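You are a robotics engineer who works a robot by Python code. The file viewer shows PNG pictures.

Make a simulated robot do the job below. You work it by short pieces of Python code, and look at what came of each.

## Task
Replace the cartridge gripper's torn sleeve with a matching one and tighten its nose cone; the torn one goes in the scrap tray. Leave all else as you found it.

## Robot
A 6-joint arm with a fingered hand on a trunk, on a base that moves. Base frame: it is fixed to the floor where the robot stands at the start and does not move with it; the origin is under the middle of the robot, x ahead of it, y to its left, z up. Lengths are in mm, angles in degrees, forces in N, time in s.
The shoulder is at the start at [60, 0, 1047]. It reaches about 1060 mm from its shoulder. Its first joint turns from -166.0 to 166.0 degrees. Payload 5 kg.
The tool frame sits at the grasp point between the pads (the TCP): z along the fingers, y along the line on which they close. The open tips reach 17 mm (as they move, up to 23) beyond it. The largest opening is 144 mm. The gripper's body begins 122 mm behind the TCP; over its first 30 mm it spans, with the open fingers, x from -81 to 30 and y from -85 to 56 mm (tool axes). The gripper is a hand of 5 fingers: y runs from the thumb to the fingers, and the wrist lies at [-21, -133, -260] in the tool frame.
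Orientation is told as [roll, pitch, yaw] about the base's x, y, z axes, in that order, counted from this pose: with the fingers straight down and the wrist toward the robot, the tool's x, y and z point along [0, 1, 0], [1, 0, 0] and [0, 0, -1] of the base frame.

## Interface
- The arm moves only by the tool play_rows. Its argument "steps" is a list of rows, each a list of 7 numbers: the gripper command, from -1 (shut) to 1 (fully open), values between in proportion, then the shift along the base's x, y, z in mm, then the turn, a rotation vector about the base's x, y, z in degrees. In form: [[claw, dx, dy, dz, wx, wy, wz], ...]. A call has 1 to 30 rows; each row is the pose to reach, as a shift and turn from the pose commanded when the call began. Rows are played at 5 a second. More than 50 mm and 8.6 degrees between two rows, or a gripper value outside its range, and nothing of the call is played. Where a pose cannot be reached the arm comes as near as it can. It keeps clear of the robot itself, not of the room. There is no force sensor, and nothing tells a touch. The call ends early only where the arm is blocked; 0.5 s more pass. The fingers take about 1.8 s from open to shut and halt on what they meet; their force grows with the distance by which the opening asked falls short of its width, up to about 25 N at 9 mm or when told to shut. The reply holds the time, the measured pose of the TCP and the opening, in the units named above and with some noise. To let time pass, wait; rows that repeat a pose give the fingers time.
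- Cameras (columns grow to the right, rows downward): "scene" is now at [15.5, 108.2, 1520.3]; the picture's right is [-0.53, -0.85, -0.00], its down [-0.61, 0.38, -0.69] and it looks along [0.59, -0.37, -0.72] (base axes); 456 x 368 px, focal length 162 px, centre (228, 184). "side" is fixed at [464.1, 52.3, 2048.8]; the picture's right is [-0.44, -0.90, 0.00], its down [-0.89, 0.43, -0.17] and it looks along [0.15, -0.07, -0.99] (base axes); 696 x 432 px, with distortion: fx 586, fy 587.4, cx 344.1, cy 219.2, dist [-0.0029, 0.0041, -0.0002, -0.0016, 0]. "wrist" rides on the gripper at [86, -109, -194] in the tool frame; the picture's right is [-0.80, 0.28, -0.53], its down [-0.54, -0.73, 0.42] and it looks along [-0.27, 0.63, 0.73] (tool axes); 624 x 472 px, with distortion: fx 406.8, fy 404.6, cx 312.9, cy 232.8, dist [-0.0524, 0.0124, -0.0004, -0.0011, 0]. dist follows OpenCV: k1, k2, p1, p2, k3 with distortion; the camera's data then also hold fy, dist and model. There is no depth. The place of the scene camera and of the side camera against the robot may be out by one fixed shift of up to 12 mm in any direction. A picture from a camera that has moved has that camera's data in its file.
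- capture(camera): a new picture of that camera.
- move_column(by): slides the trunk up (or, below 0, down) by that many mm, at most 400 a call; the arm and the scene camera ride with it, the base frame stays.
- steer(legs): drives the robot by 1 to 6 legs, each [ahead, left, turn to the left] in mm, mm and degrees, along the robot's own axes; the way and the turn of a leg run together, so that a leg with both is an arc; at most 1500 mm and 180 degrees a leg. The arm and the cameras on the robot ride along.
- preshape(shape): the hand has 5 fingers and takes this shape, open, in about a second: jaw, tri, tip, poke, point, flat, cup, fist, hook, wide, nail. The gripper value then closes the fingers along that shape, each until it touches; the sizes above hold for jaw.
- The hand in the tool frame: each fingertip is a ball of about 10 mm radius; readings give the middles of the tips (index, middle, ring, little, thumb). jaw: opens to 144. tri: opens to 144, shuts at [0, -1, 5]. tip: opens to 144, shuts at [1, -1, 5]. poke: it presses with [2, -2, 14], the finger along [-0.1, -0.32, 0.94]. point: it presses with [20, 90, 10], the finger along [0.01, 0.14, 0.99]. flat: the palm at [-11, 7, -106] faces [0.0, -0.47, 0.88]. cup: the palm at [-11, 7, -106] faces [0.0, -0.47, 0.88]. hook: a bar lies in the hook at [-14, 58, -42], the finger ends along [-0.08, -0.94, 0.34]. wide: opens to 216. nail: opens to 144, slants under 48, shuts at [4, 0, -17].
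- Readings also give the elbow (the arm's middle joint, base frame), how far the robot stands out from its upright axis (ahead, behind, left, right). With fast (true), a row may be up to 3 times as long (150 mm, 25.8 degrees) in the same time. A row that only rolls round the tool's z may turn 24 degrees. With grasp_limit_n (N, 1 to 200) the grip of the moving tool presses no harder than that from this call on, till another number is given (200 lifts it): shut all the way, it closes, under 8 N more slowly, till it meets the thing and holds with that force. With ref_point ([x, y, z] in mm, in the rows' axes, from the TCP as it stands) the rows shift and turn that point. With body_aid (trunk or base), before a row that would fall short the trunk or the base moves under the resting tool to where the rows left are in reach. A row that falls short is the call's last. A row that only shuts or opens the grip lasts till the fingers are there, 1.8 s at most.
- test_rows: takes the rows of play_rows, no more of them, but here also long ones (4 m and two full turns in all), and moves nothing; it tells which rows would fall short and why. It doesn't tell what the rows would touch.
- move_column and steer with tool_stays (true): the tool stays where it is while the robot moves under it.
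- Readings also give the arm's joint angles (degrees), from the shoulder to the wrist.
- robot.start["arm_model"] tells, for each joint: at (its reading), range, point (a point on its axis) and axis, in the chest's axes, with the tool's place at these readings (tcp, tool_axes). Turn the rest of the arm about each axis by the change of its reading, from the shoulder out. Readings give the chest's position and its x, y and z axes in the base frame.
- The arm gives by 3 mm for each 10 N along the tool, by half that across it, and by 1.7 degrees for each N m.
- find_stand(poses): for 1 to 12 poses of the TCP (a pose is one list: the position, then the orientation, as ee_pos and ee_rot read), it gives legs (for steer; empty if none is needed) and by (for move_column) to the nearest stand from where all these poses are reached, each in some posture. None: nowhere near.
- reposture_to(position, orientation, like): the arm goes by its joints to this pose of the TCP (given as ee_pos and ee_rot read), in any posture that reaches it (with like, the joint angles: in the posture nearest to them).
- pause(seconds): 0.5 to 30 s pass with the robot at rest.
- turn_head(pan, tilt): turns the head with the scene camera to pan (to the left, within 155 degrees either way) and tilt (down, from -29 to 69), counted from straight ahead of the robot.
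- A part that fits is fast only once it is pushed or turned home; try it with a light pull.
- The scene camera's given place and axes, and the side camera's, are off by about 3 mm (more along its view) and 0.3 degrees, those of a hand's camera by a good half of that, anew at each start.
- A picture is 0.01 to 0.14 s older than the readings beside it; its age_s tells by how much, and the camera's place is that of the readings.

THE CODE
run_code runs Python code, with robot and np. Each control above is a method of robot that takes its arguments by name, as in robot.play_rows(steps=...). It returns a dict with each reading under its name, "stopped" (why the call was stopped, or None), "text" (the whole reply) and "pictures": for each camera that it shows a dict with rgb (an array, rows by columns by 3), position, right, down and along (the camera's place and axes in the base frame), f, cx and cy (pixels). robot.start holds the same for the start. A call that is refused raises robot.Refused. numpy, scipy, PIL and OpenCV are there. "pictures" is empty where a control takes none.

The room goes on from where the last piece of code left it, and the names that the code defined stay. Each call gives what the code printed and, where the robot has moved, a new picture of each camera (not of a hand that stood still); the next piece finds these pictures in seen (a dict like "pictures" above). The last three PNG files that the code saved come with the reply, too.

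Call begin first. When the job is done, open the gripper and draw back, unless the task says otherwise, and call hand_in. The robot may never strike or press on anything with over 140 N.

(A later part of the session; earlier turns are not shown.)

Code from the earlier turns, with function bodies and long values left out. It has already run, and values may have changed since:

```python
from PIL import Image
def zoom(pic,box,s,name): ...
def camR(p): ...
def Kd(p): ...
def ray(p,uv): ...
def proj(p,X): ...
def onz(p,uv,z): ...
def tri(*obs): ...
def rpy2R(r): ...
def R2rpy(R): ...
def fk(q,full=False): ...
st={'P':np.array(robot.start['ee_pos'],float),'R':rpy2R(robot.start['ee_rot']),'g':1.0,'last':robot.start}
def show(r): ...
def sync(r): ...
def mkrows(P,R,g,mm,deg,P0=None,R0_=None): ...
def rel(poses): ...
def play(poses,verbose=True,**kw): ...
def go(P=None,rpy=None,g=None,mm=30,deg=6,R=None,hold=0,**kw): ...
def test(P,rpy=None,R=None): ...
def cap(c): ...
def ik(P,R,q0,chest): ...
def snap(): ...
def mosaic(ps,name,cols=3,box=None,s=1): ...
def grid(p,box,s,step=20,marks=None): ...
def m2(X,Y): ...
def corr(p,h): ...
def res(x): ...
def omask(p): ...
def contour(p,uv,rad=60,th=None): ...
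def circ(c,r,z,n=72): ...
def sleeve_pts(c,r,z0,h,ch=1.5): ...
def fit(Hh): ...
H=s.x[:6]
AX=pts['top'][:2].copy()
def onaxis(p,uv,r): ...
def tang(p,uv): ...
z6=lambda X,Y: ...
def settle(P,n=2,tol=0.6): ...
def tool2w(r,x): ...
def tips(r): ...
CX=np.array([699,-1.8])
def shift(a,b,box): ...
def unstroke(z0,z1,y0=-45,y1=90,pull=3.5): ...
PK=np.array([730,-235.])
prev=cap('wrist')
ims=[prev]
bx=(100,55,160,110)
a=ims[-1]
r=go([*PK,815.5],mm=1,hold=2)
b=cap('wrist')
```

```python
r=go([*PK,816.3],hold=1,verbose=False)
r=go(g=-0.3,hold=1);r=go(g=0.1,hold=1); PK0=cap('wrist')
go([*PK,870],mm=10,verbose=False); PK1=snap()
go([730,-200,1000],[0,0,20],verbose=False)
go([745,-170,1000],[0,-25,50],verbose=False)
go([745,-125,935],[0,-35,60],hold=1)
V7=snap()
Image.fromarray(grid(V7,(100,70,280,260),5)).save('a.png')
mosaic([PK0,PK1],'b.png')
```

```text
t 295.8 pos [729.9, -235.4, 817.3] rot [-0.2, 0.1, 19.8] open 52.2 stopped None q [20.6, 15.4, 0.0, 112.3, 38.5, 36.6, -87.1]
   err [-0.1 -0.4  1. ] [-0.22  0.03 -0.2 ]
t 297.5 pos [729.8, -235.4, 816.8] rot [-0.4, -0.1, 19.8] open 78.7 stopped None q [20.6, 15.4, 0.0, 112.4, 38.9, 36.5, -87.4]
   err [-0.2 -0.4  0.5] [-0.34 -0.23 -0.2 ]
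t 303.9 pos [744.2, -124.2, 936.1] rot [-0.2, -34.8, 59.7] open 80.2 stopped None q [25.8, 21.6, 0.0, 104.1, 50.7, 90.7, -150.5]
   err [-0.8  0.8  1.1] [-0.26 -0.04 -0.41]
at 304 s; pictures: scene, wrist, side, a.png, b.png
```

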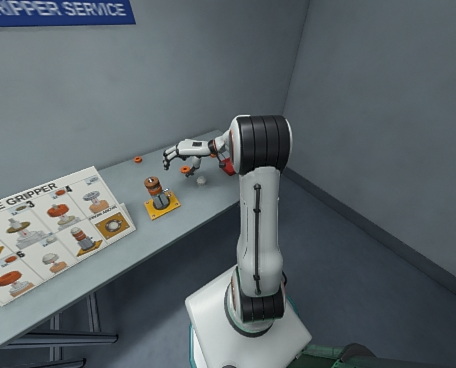

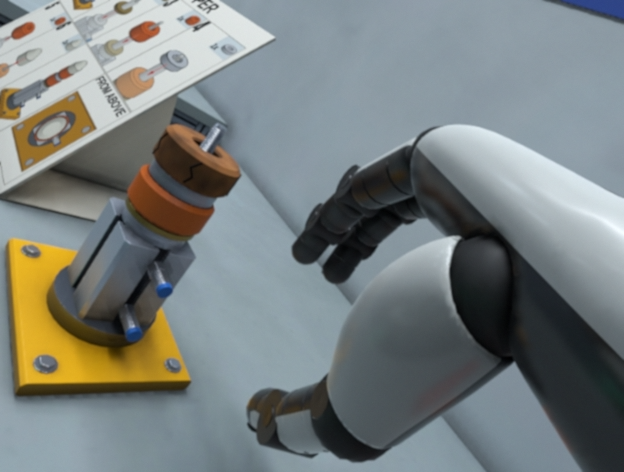

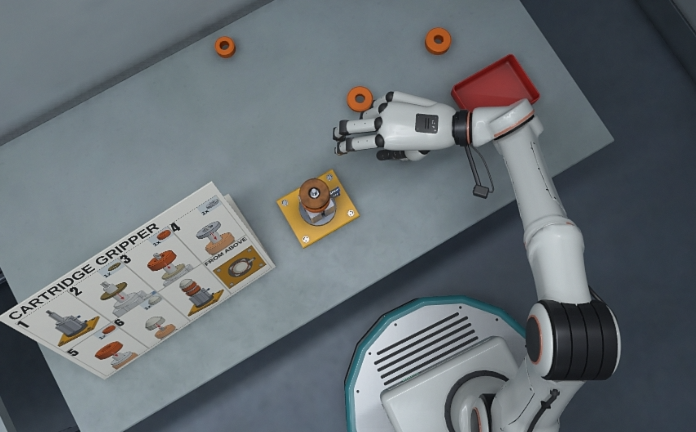

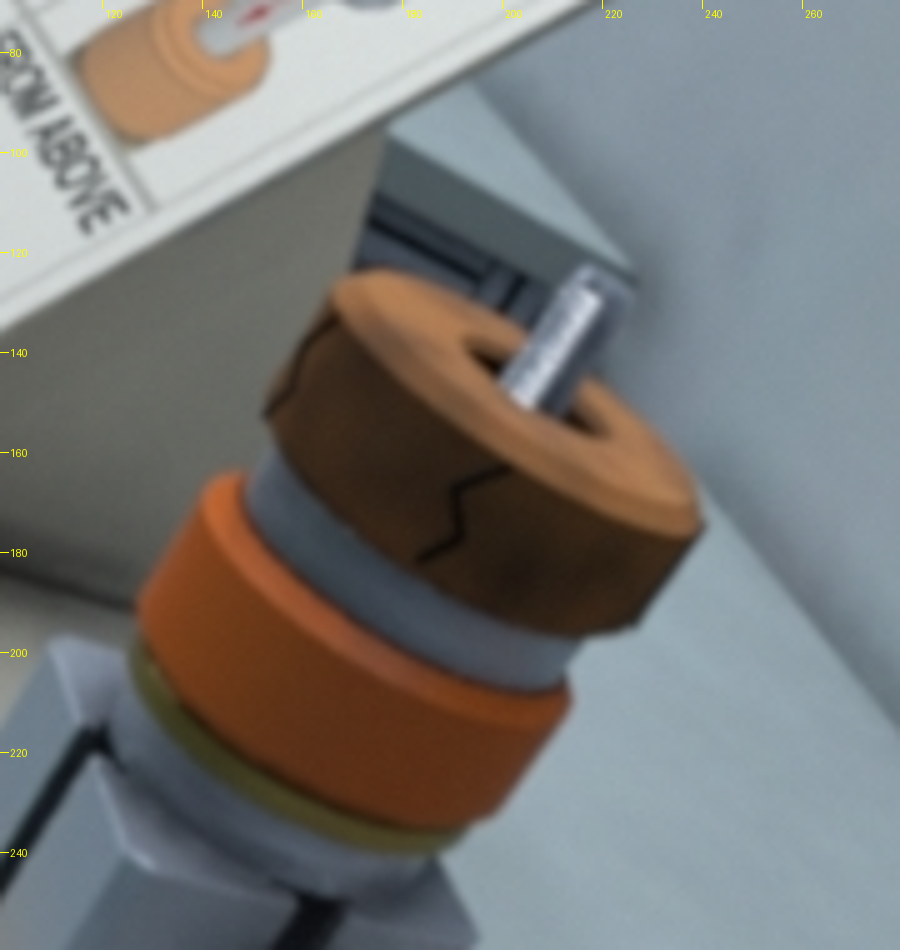

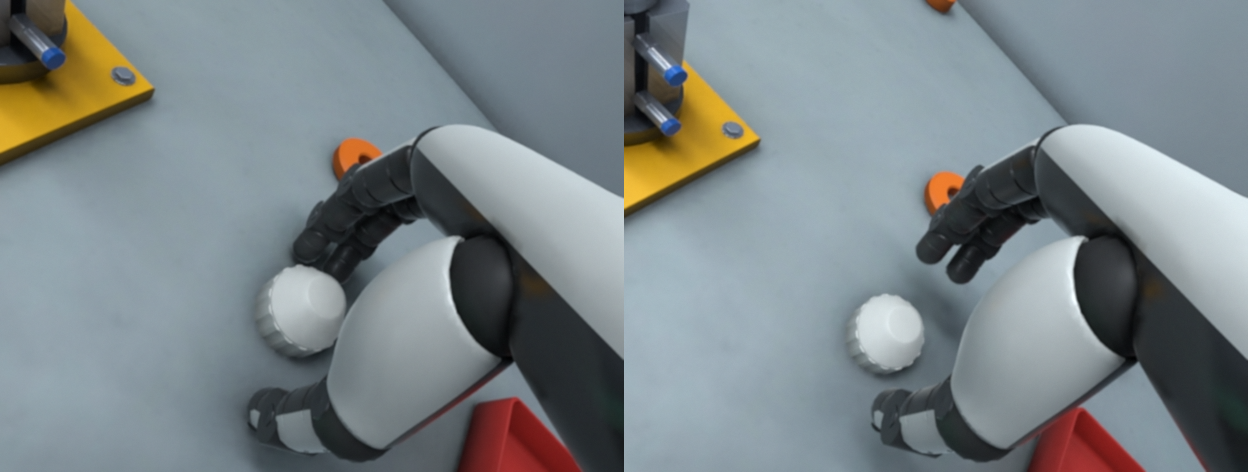

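```python
z7=lambda X,Y:(100+X/5-.5,70+Y/5-.5)
print('stud top',tang(V7,z7(605,278)),'stud sides',tang(V7,z7(550,305)),tang(V7,z7(605,345)),'bore',tang(V7,z7(462,338)),tang(V7,z7(612,435)))
go([745,-170,1000],[0,-25,50],verbose=False)
go([720,-100,1050],[0,0,30],verbose=False)
go([*CX,1030],[0,0,20],g=0.2,hold=1,verbose=False); T0=snap()
r=go([*CX,964],mm=10,hold=1); T1=snap()
r=go(g=-0.1,verbose=False)
r=go(g=-1,hold=2,grasp_limit_n=15); T2=snap(); t=tips(r); print(r['fingertips'],t,np.linalg.norm(t[:,:2]-AX,axis=1))
mosaic([T0,T1,T2],'a.png',box=(190,240,380,420),s=3.2)
```

```text
stud top (np.float64(0.2), np.float64(988.0)) stud sides (np.float64(4.2), np.float64(980.7)) (np.float64(4.7), np.float64(980.4)) bore (np.float64(11.3), np.float64(970.1)) (np.float64(12.2), np.float64(970.5))
t 311.5 pos [698.4, -2.7, 962.4] rot [0.0, 0.1, 20.0] open 86.1 stopped None q [-8.5, -2.6, 0.0, 111.9, 1.7, 40.5, -29.8]
   err [-0.6 -0.9 -1.6] [-0.03  0.09  0.  ]
t 315.1 pos [698.7, -2.7, 962.5] rot [0.0, 0.0, 20.0] open 51.0 stopped None q [-8.5, -2.6, 0.0, 111.9, 1.8, 40.5, -29.8]
   err [-0.3 -0.9 -1.5] [ 0. -0.  0.]
[[13.0, 36.0, 4.7], [-12.7, 34.8, 5.1], [-35.2, -8.8, -89.6], [-51.8, -9.4, -98.2], [0.0, -34.7, 4.7]] [[728.08  21.83 957.8 ]
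 [735.74  -2.73 957.4 ]
 [666.09 -14.57 957.8 ]] [37.44 36.6  35.39]
at 316 s; pictures: scene, wrist, side, a.png
```

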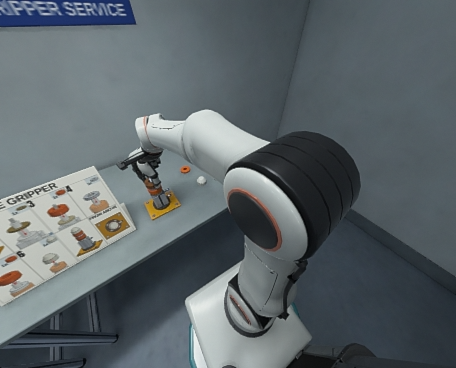

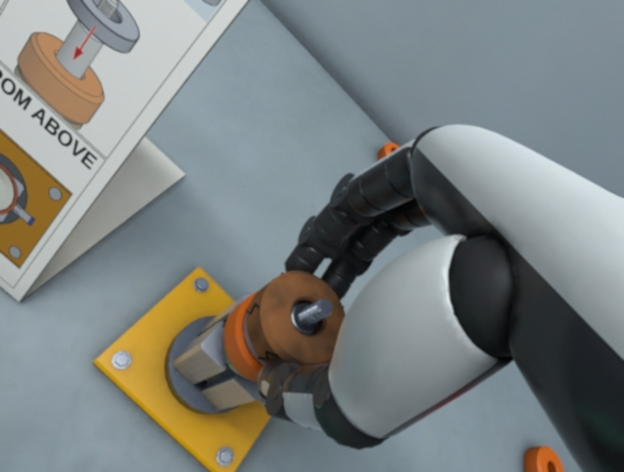

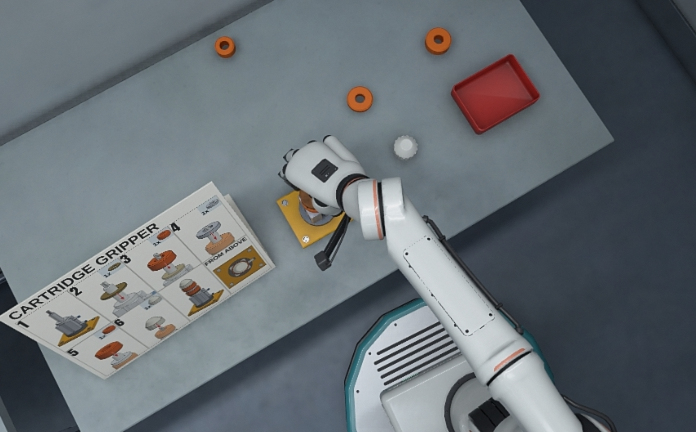

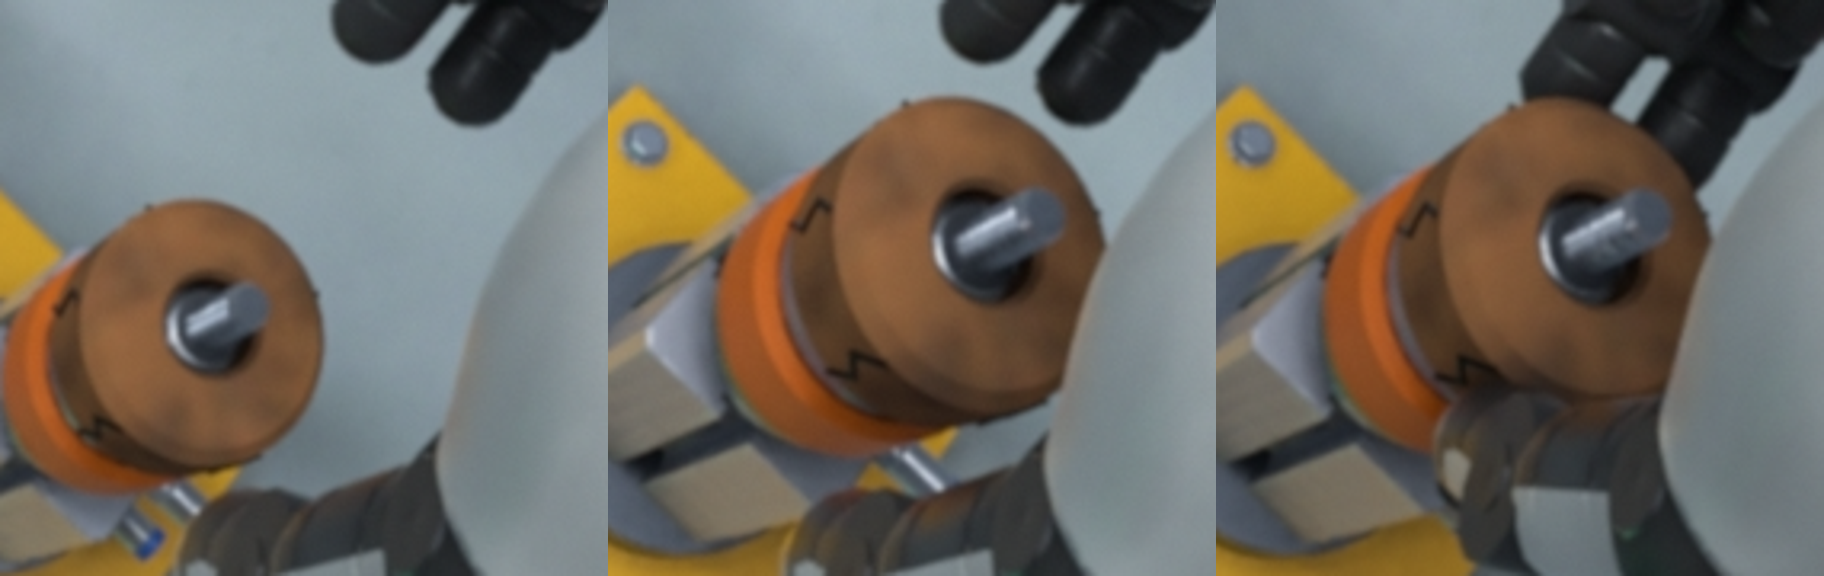

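```python
ims=[]; TL={}
for z in (972,988,1004,1030):
    r=go([*CX,z],mm=2.5 if z<1010 else 6,hold=1); TL[z]=cap('wrist'); ims.append(TL[z])
    if r['ee_pos'][2]<z-5: break
mosaic(ims,'a.png',box=(170,240,380,440),s=3,cols=2)
```

```text
t 316.7 pos [697.3, -2.1, 971.3] rot [0.0, 0.0, 20.0] open 51.3 stopped None q [-8.5, -3.0, 0.0, 111.2, 1.1, 41.7, -29.6]
   err [-1.7 -0.3 -0.7] [ 0. -0.  0.]
t 318.4 pos [698.8, -3.0, 986.9] rot [0.0, 0.0, 20.0] open 51.3 stopped None q [-8.4, -3.4, 0.0, 109.3, -0.2, 44.4, -29.9]
   err [-0.2 -1.2 -1.1] [ 0. -0.  0.]
t 320.3 pos [698.8, -1.7, 1002.9] rot [0.0, 0.1, 20.0] open 50.6 stopped None q [-8.4, -3.7, 0.0, 107.4, -1.5, 47.0, -29.9]
   err [-0.2  0.1 -1.1] [-0.03  0.09  0.  ]
t 321.7 pos [698.3, -0.6, 1029.3] rot [0.0, 0.0, 20.0] open 50.7 stopped None q [-8.5, -4.2, 0.0, 104.3, -3.4, 51.1, -30.0]
   err [-0.7  1.2 -0.7] [ 0. -0.  0.]
at 322 s; pictures: scene, wrist, side, a.png
```

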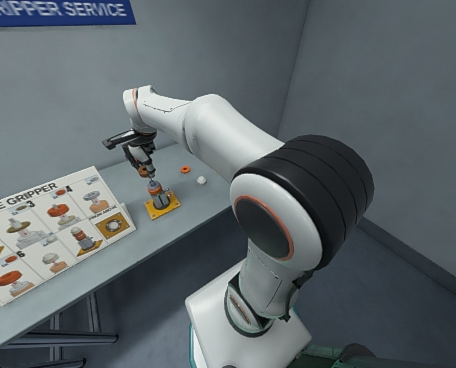

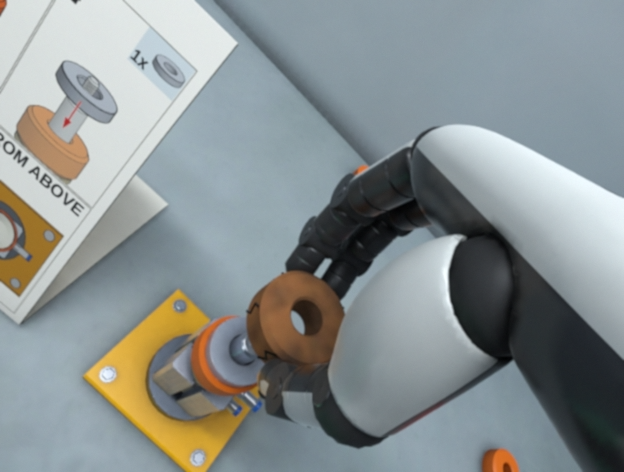

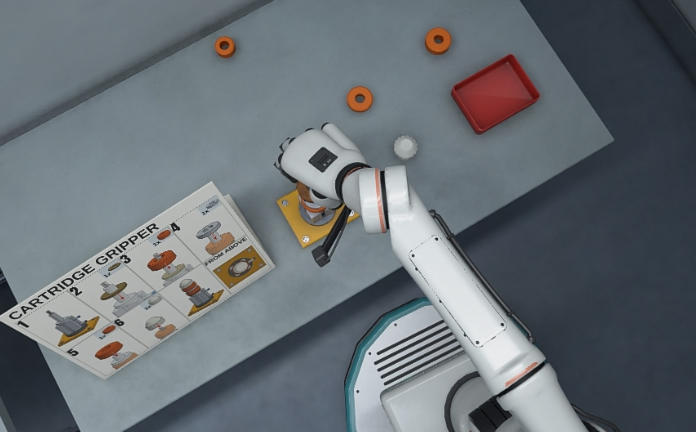

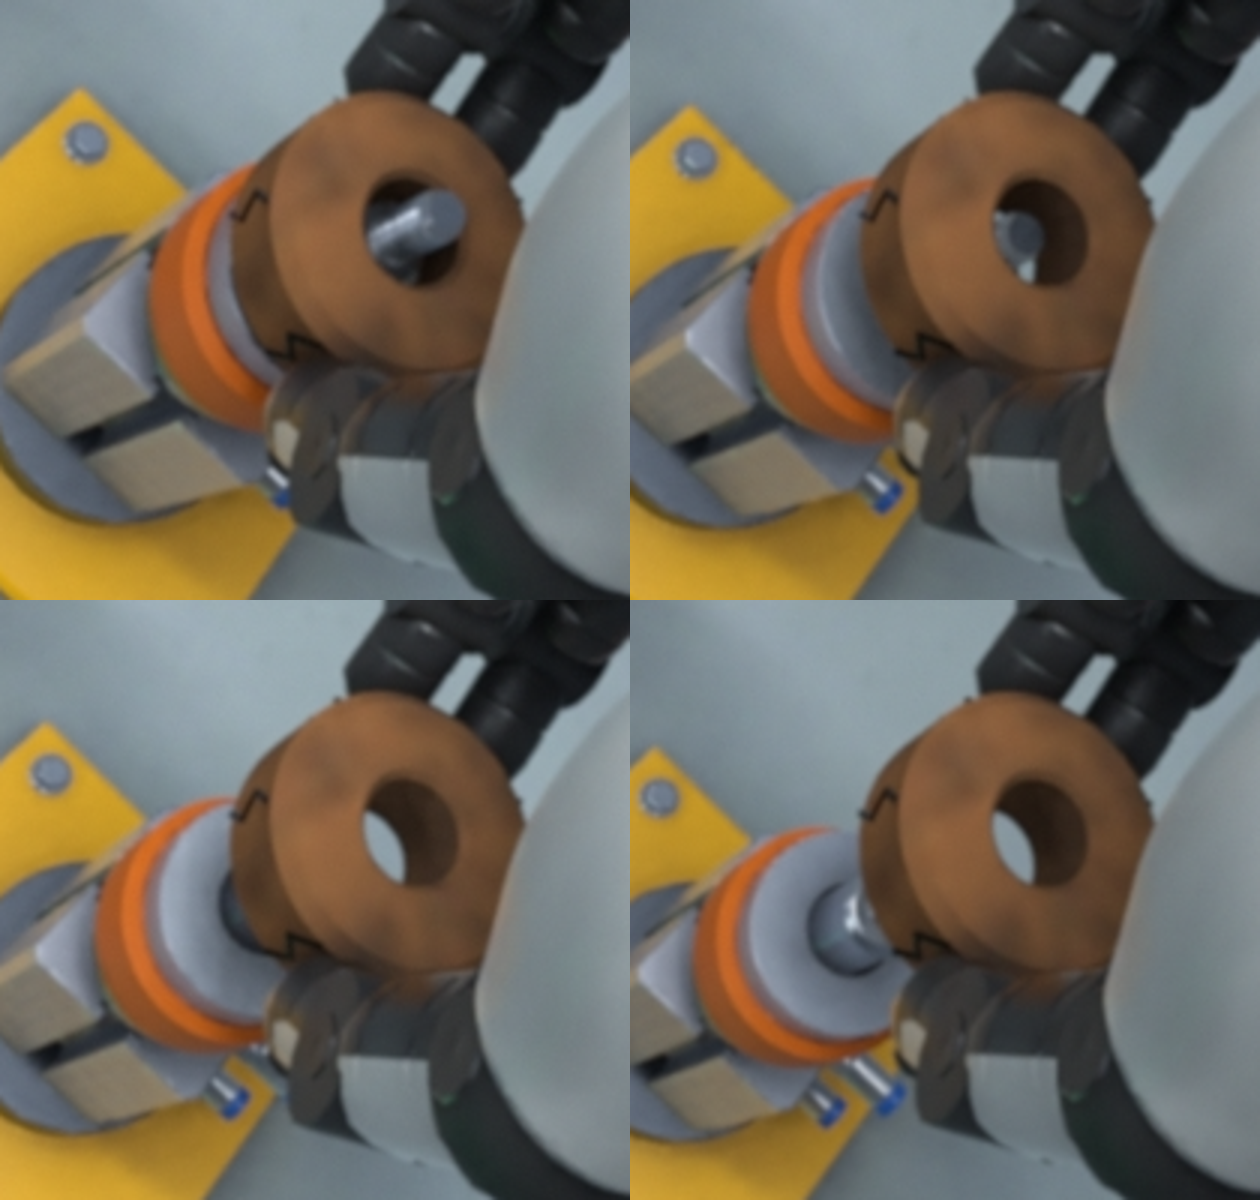

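```python
go([720,-150,1030],[0,0,0],mm=25,verbose=False)
test([756,-461,830],[0,0,-80])
go([756,-400,950],[0,0,-50],mm=25,verbose=False)
r=go([756,-461,900],[0,0,-80],mm=20,hold=1); p=snap(); pc=corr(p,H)
tr=np.array([[801.8,-374.3,820],[824.3,-537.8,820],[709.8,-548.2,820],[690.8,-382.7,820]])
line=np.vstack([np.linspace(tr[i],tr[(i+1)%4],20) for i in range(4)])
Image.fromarray(grid(p,(60,170,460,472),2.8,marks=[(proj(pc,line),'lime')])).save('a.png')
```

```text
every row is in reach
fingertips at the last pose, as now bent (base frame): [[774.0, -494.0, 825.0], [749.0, -497.0, 825.0], [720.0, -461.0, 923.0], [703.0, -462.0, 930.0], [750.0, -426.0, 826.0]]
t 328.2 pos [756.4, -460.3, 899.1] rot [-0.2, -0.1, -80.3] open 50.8 stopped None q [20.1, 25.7, 0.0, 85.3, -57.1, 65.0, 61.4]
   err [ 0.4  0.7 -0.9] [-0.13  0.18 -0.3 ]
at 329 s; pictures: scene, wrist, side, a.png
```

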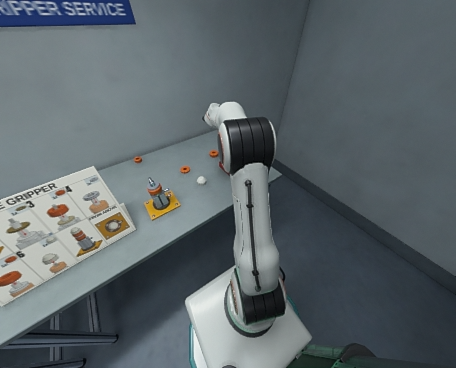

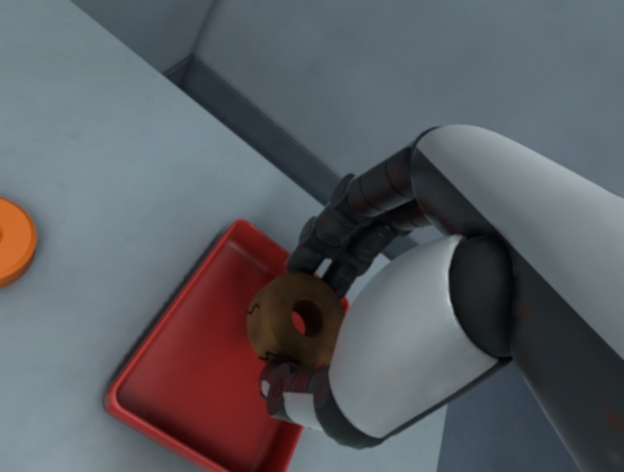

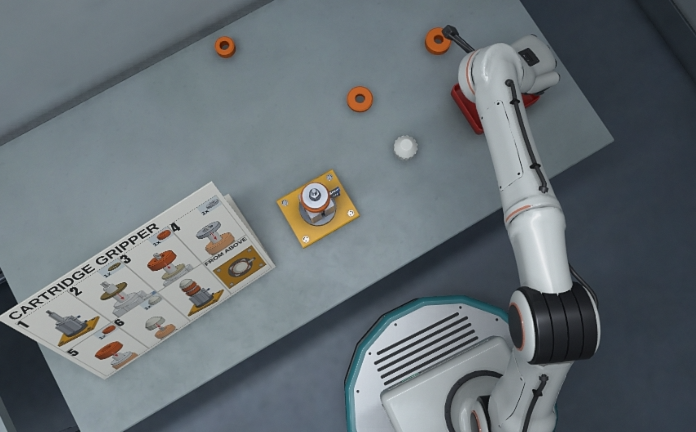

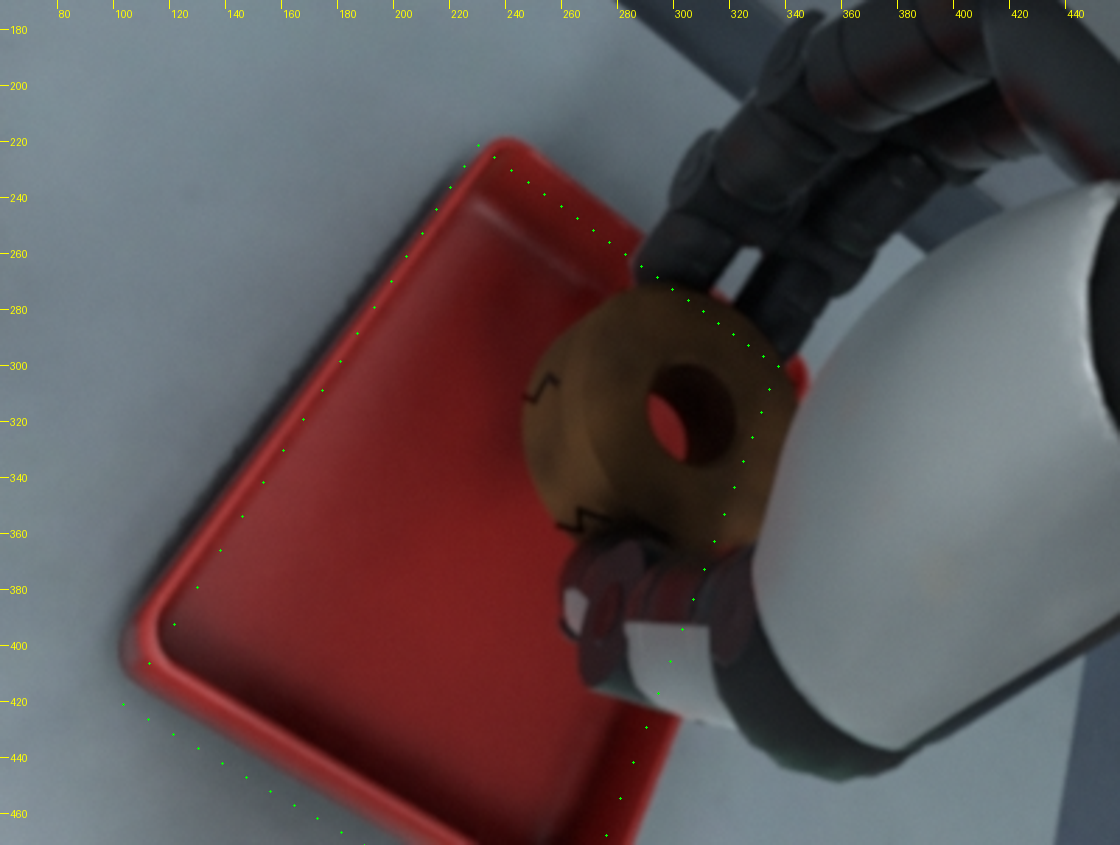

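```python
TY=np.array([755,-461.])
r=go([*TY,840],mm=10,hold=1); r=go([*TY,828],mm=3,hold=1); a=cap('wrist'); ims=[a]
Image.fromarray(a['rgb']).save('b.png')
for z in (826,824,822,820):
    r=go([*TY,z],mm=1,hold=2); b=cap('wrist'); ims.append(b); print(shift(a,b,(235,130,300,200)),shift(a,b,(100,280,160,350))); a=b
mosaic(ims,'a.png',box=(200,230,380,420),s=3.2)
```

```text
t 330.7 pos [754.7, -461.1, 839.6] rot [-0.2, -0.1, -80.3] open 50.9 stopped None q [20.1, 28.8, 0.0, 89.3, -58.6, 58.6, 69.3]
   err [-0.3 -0.1 -0.4] [-0.13  0.18 -0.3 ]
t 332.1 pos [754.7, -462.0, 828.8] rot [-0.2, -0.1, -80.3] open 50.7 stopped None q [20.2, 29.6, 0.0, 89.8, -59.0, 57.3, 70.8]
   err [-0.3 -1.   0.8] [-0.13  0.18 -0.3 ]
t 333.0 pos [754.8, -460.3, 824.8] rot [-0.2, -0.1, -80.3] open 50.7 stopped None q [20.2, 29.8, 0.0, 89.9, -59.2, 57.0, 71.2]
   err [-0.2  0.7 -1.2] [-0.13  0.18 -0.3 ]
(array([ 2.5, -3. ]), 0.999) (array([0.  , 0.67]), 0.999)
t 333.9 pos [755.5, -460.7, 822.4] rot [-0.2, -0.1, -80.3] open 50.7 stopped None q [20.2, 29.9, 0.0, 90.0, -59.3, 56.9, 71.5]
   err [ 0.5  0.3 -1.6] [-0.13  0.18 -0.3 ]
(array([ 1.5, -1.5]), 0.999) (array([ 0.83, -0.5 ]), 0.999)
t 334.8 pos [754.8, -461.2, 822.2] rot [-0.2, -0.1, -80.3] open 50.7 stopped None q [20.2, 30.0, 0.0, 90.1, -59.2, 56.8, 71.5]
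   err [-0.2 -0.2  0.2] [-0.13  0.18 -0.3 ]
(array([ 0.67, -0.67]), 0.999) (array([0.17, 0.  ]), 0.999)
t 335.7 pos [754.9, -461.2, 822.0] rot [-0.1, -0.1, -80.3] open 50.7 stopped None q [20.1, 30.0, 0.0, 90.0, -59.3, 56.8, 71.6]
   err [-0.1 -0.2  2. ] [-0.12  0.08 -0.3 ]
(array([0.17, 0.  ]), 1.0) (array([0.17, 0.17]), 0.999)
at 336 s; pictures: scene, wrist, side, b.png, a.png
```

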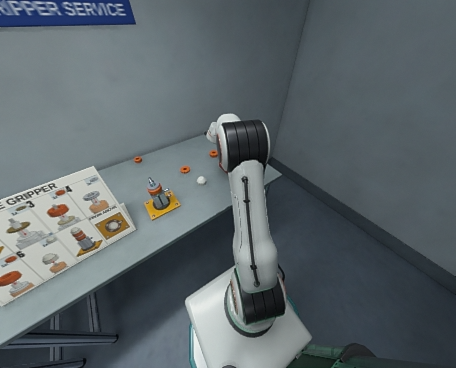

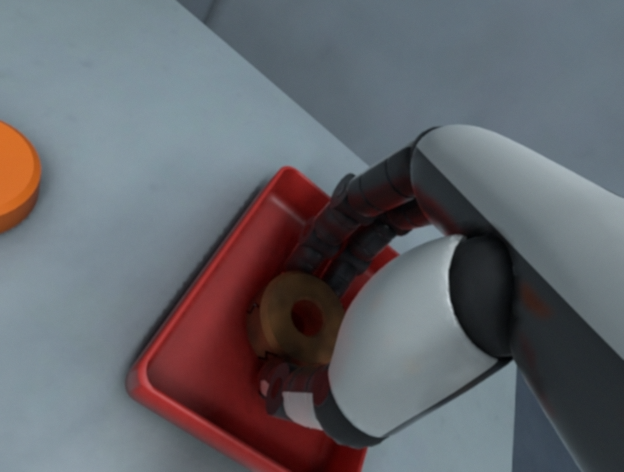

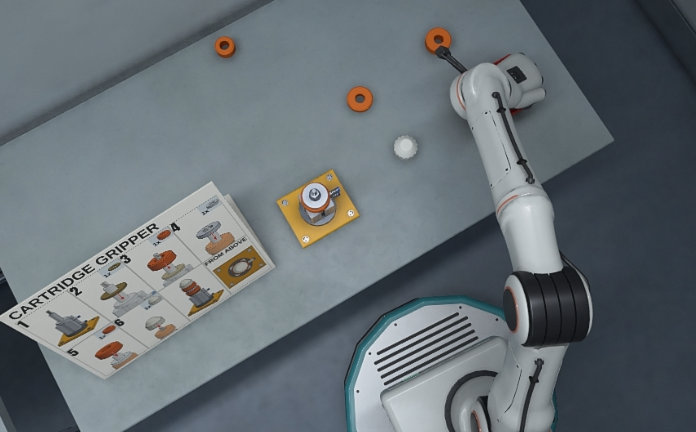

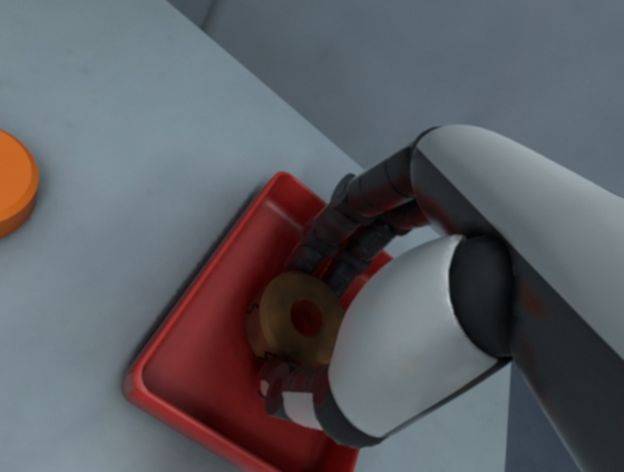

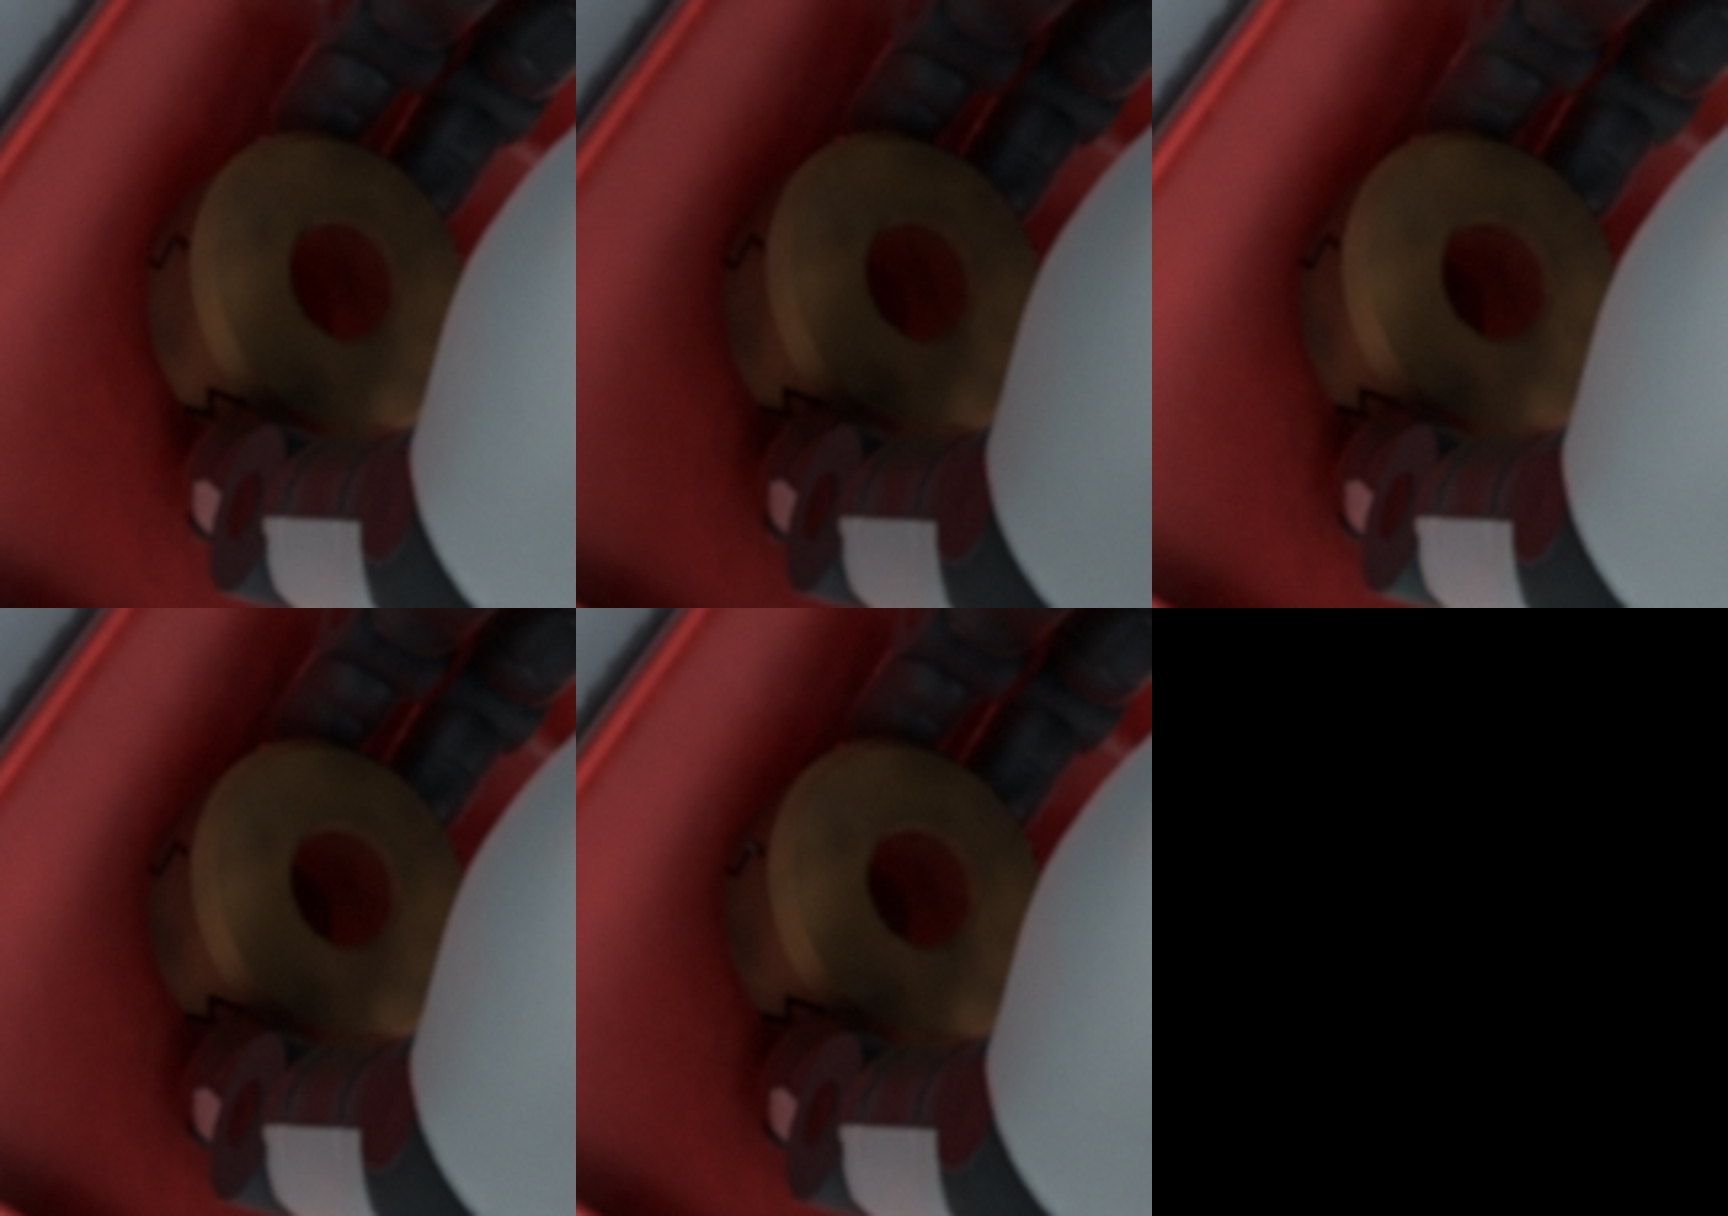

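```python
go([*TY,822.5],hold=1,verbose=False)
play([(st['P'],st['R'],g) for g in (-0.35,-0.27,-0.2,-0.12,-0.05,0.02,0.02)])
go([*TY,890],mm=10,verbose=False); a=cap('wrist')
NS=np.array([925.8,-411.4])
go([850,-430,900],[0,0,-50],g=0.2,mm=20,verbose=False)
go([*NS,870],[0,0,-20],mm=20,hold=1); b=snap()
r=go([*NS,835],mm=8,hold=1); c=snap()
def ov(p,box,s):
    pc=corr(p,H); return grid(p,box,s,marks=[(proj(pc,circ(NS,28.7,822.5)),'lime'),(proj(pc,circ(NS,10.5,824)),'lime')])
mosaic([grid(a,(160,220,400,460),2.5),ov(b,(160,220,400,460),2.5),ov(c,(160,220,400,460),2.5)],'a.png')
```

```text
t 338.6 pos [754.9, -461.0, 822.0] rot [-0.2, -0.1, -80.3] open 71.9 stopped None q [20.1, 30.0, 0.0, 90.1, -59.3, 56.8, 71.6]
   err [-0.1  0.  -0.5] [-0.13  0.18 -0.3 ]
t 343.8 pos [924.6, -411.3, 868.5] rot [0.2, -0.1, -19.8] open 83.5 stopped None q [22.1, 43.5, 0.0, 61.4, -9.1, 44.2, -15.2]
   err [-1.2  0.1 -1.5] [ 0.15 -0.16  0.2 ]
t 345.9 pos [925.4, -412.0, 833.5] rot [0.3, -0.2, -19.9] open 83.5 stopped None q [22.1, 45.1, 0.0, 63.6, -7.4, 39.5, -14.1]
   err [-0.4 -0.6 -1.5] [ 0.21 -0.29  0.1 ]
at 346 s; pictures: scene, wrist, side, a.png
```

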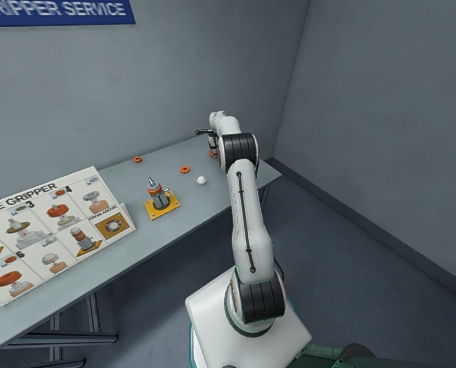

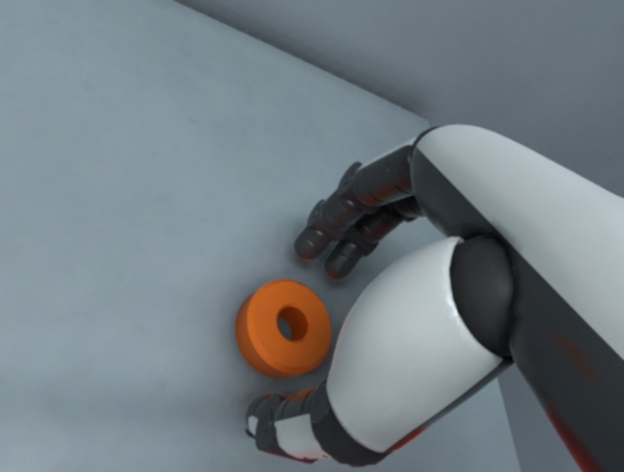

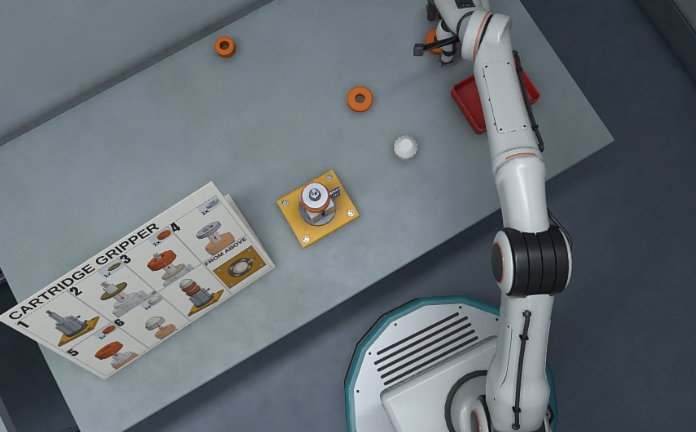

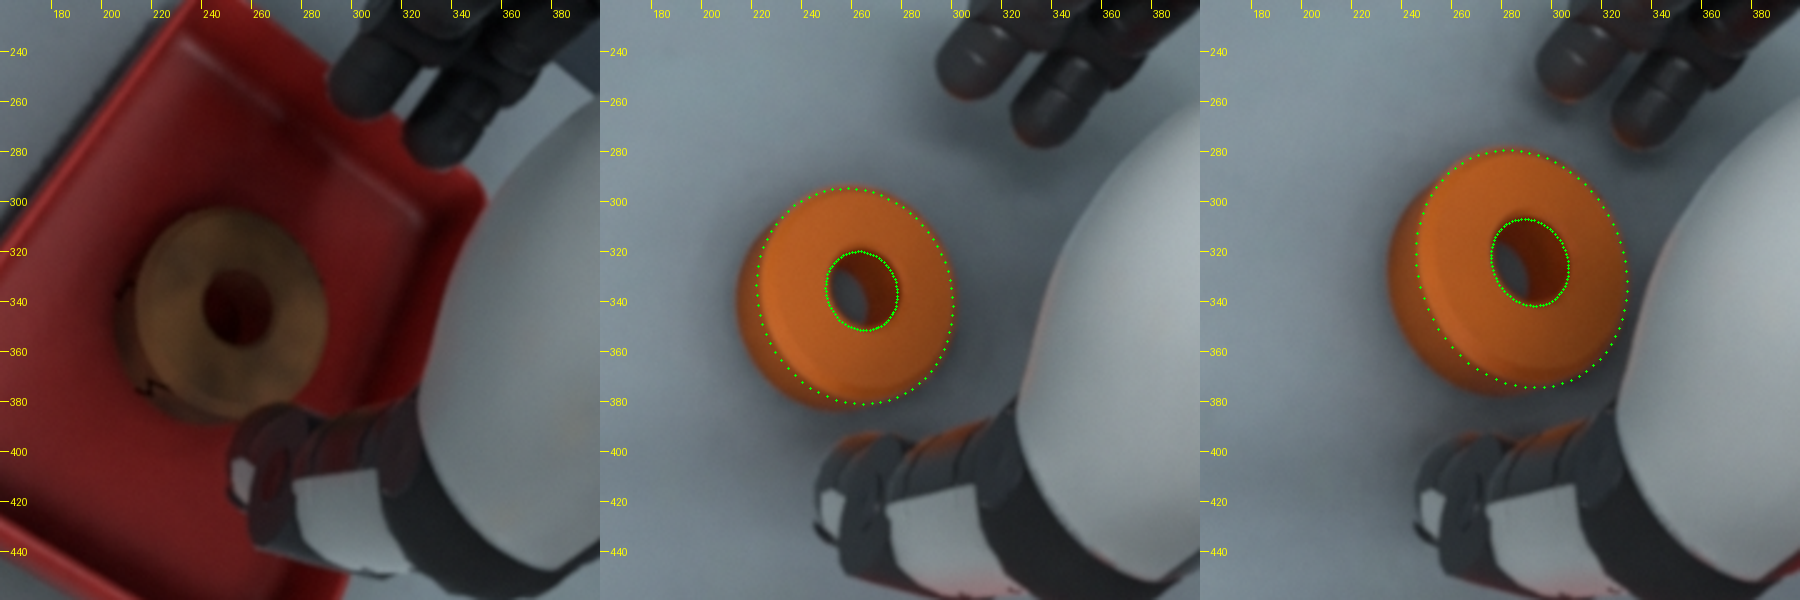

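```python
r=go([*NS,820],mm=4,hold=1); a=snap()
play([(st['P'],st['R'],g) for g in (0.05,-0.05,-0.12)],verbose=False)
r=go(g=-1,hold=2,grasp_limit_n=15); b=snap(); print(r['fingertips'])
r=go([*NS,835],mm=4,verbose=False)
r=go([*NS,880],mm=12,hold=1); c=snap()
mosaic([a,b,c,TL[1030]],'a.png',box=(220,250,370,400),s=4,cols=2)
```

```text
t 347.7 pos [926.5, -411.7, 819.2] rot [0.3, -0.2, -19.9] open 83.5 stopped None q [22.1, 45.9, 0.0, 64.3, -6.8, 37.7, -13.8]
   err [ 0.7 -0.3 -0.8] [ 0.21 -0.29  0.1 ]
t 351.5 pos [926.5, -411.7, 818.8] rot [0.3, -0.2, -19.9] open 50.1 stopped None q [22.1, 45.9, 0.0, 64.4, -6.8, 37.7, -13.8]
   err [ 0.7 -0.3 -1.2] [ 0.21 -0.29  0.1 ]
[[12.3, 35.2, 6.5], [-12.2, 34.7, 5.8], [-35.1, -9.0, -90.9], [-51.6, -8.2, -98.2], [0.4, -36.1, 4.1]]
t 354.4 pos [926.0, -410.7, 878.0] rot [-0.2, 0.3, -19.8] open 50.1 stopped None q [21.9, 43.8, 0.0, 59.2, -10.5, 46.8, -15.2]
   err [ 0.2  0.7 -2. ] [-0.09  0.35  0.2 ]
at 355 s; pictures: scene, wrist, side, a.png
```

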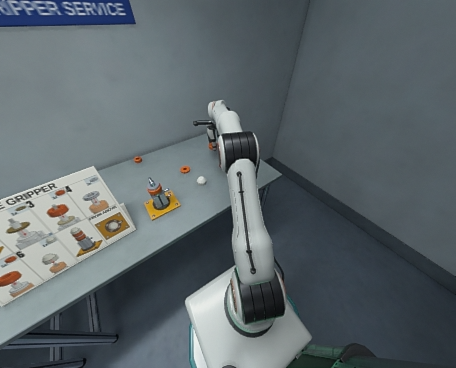

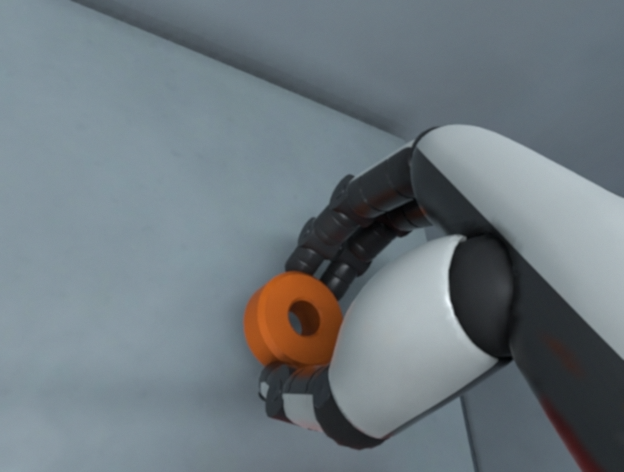

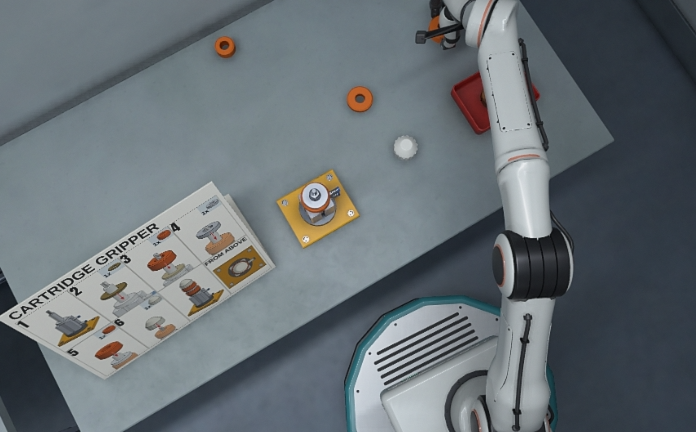

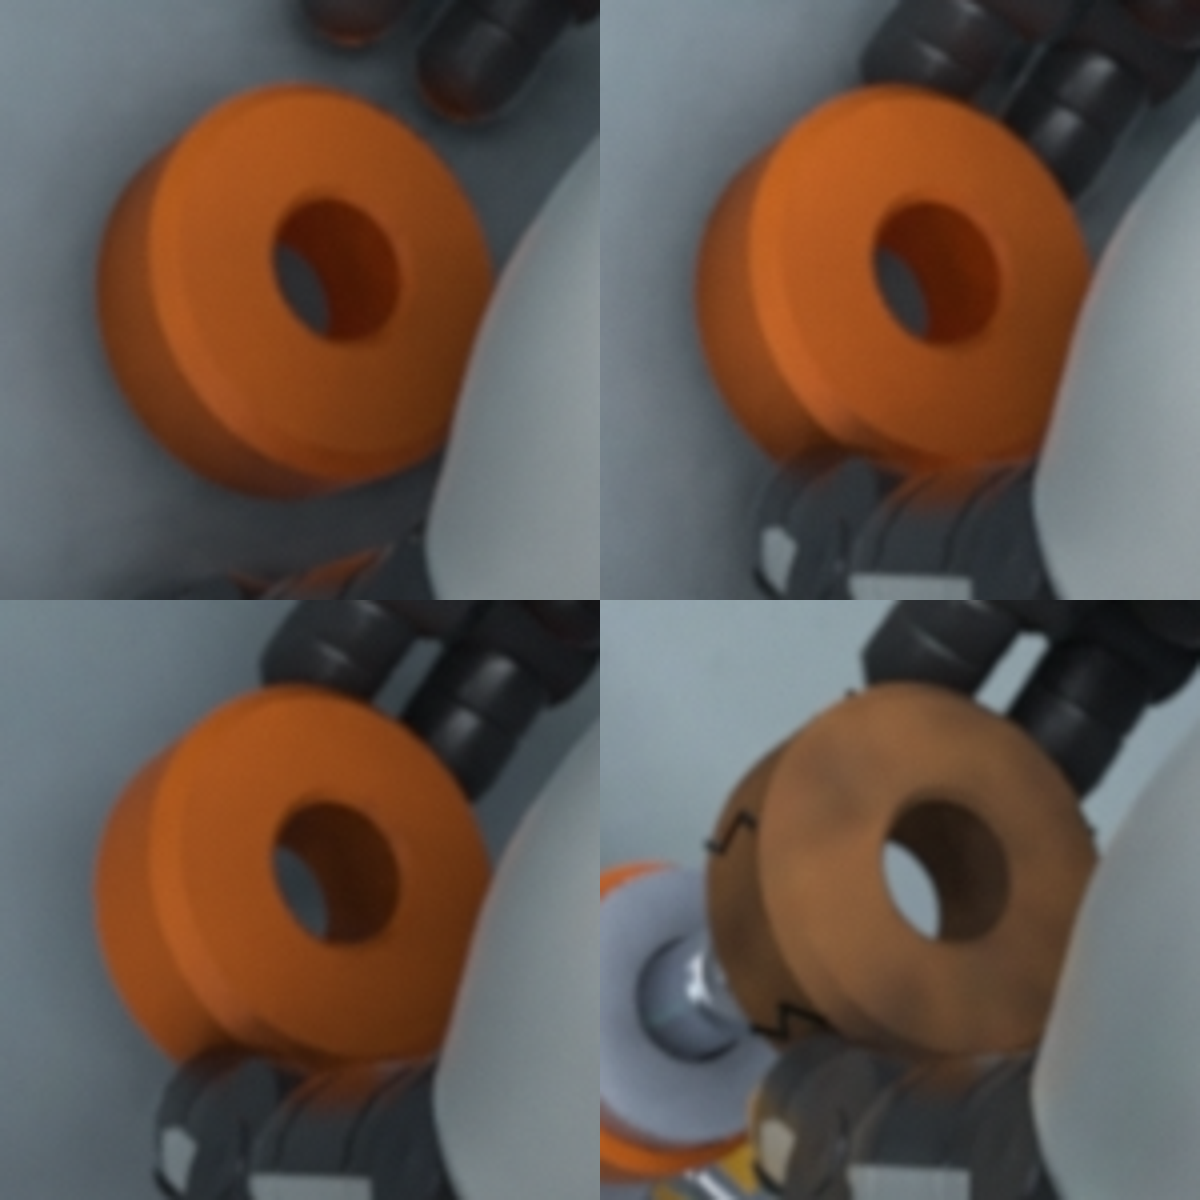

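```python
go([860,-330,960],[0,0,-10],mm=25,verbose=False)
go([740,-130,1040],[0,0,15],mm=25,verbose=False)
go([*CX,1040],[0,0,20],mm=20,verbose=False)
r=go([*CX,1030],mm=4,hold=2); a=snap()
def cmp(ref,b,boxes):
    for bx in boxes: print(bx,shift(ref,b,bx))
cmp(TL[1030],a,[(95,360,122,388),(186,445,212,462),(195,335,235,385),(285,295,328,340)])
r=go([*CX,1010],mm=3,hold=2); b=snap()
mosaic([TL[1030],a,TL[1004],b],'a.png',box=(180,250,360,410),s=3.6,cols=2)
```

```text
t 362.7 pos [698.4, -0.6, 1030.0] rot [0.1, 0.1, 19.8] open 49.6 stopped None q [-8.5, -4.2, 0.0, 104.1, -3.5, 51.4, -29.8]
   err [-0.6  1.2  0. ] [ 0.06  0.13 -0.2 ]
(95, 360, 122, 388) (array([0.67, 0.67]), 0.988)
(186, 445, 212, 462) (array([0.5 , 0.17]), 0.968)
(195, 335, 235, 385) (array([0.  , 0.67]), 0.994)
(285, 295, 328, 340) (array([-3.33,  0.67]), 0.966)
t 365.1 pos [699.8, -0.6, 1009.4] rot [0.1, 0.1, 19.8] open 49.6 stopped None q [-8.5, -3.8, 0.0, 106.6, -2.0, 48.0, -29.7]
   err [ 0.8  1.2 -0.6] [ 0.06  0.13 -0.2 ]
at 366 s; pictures: scene, wrist, side, a.png
```

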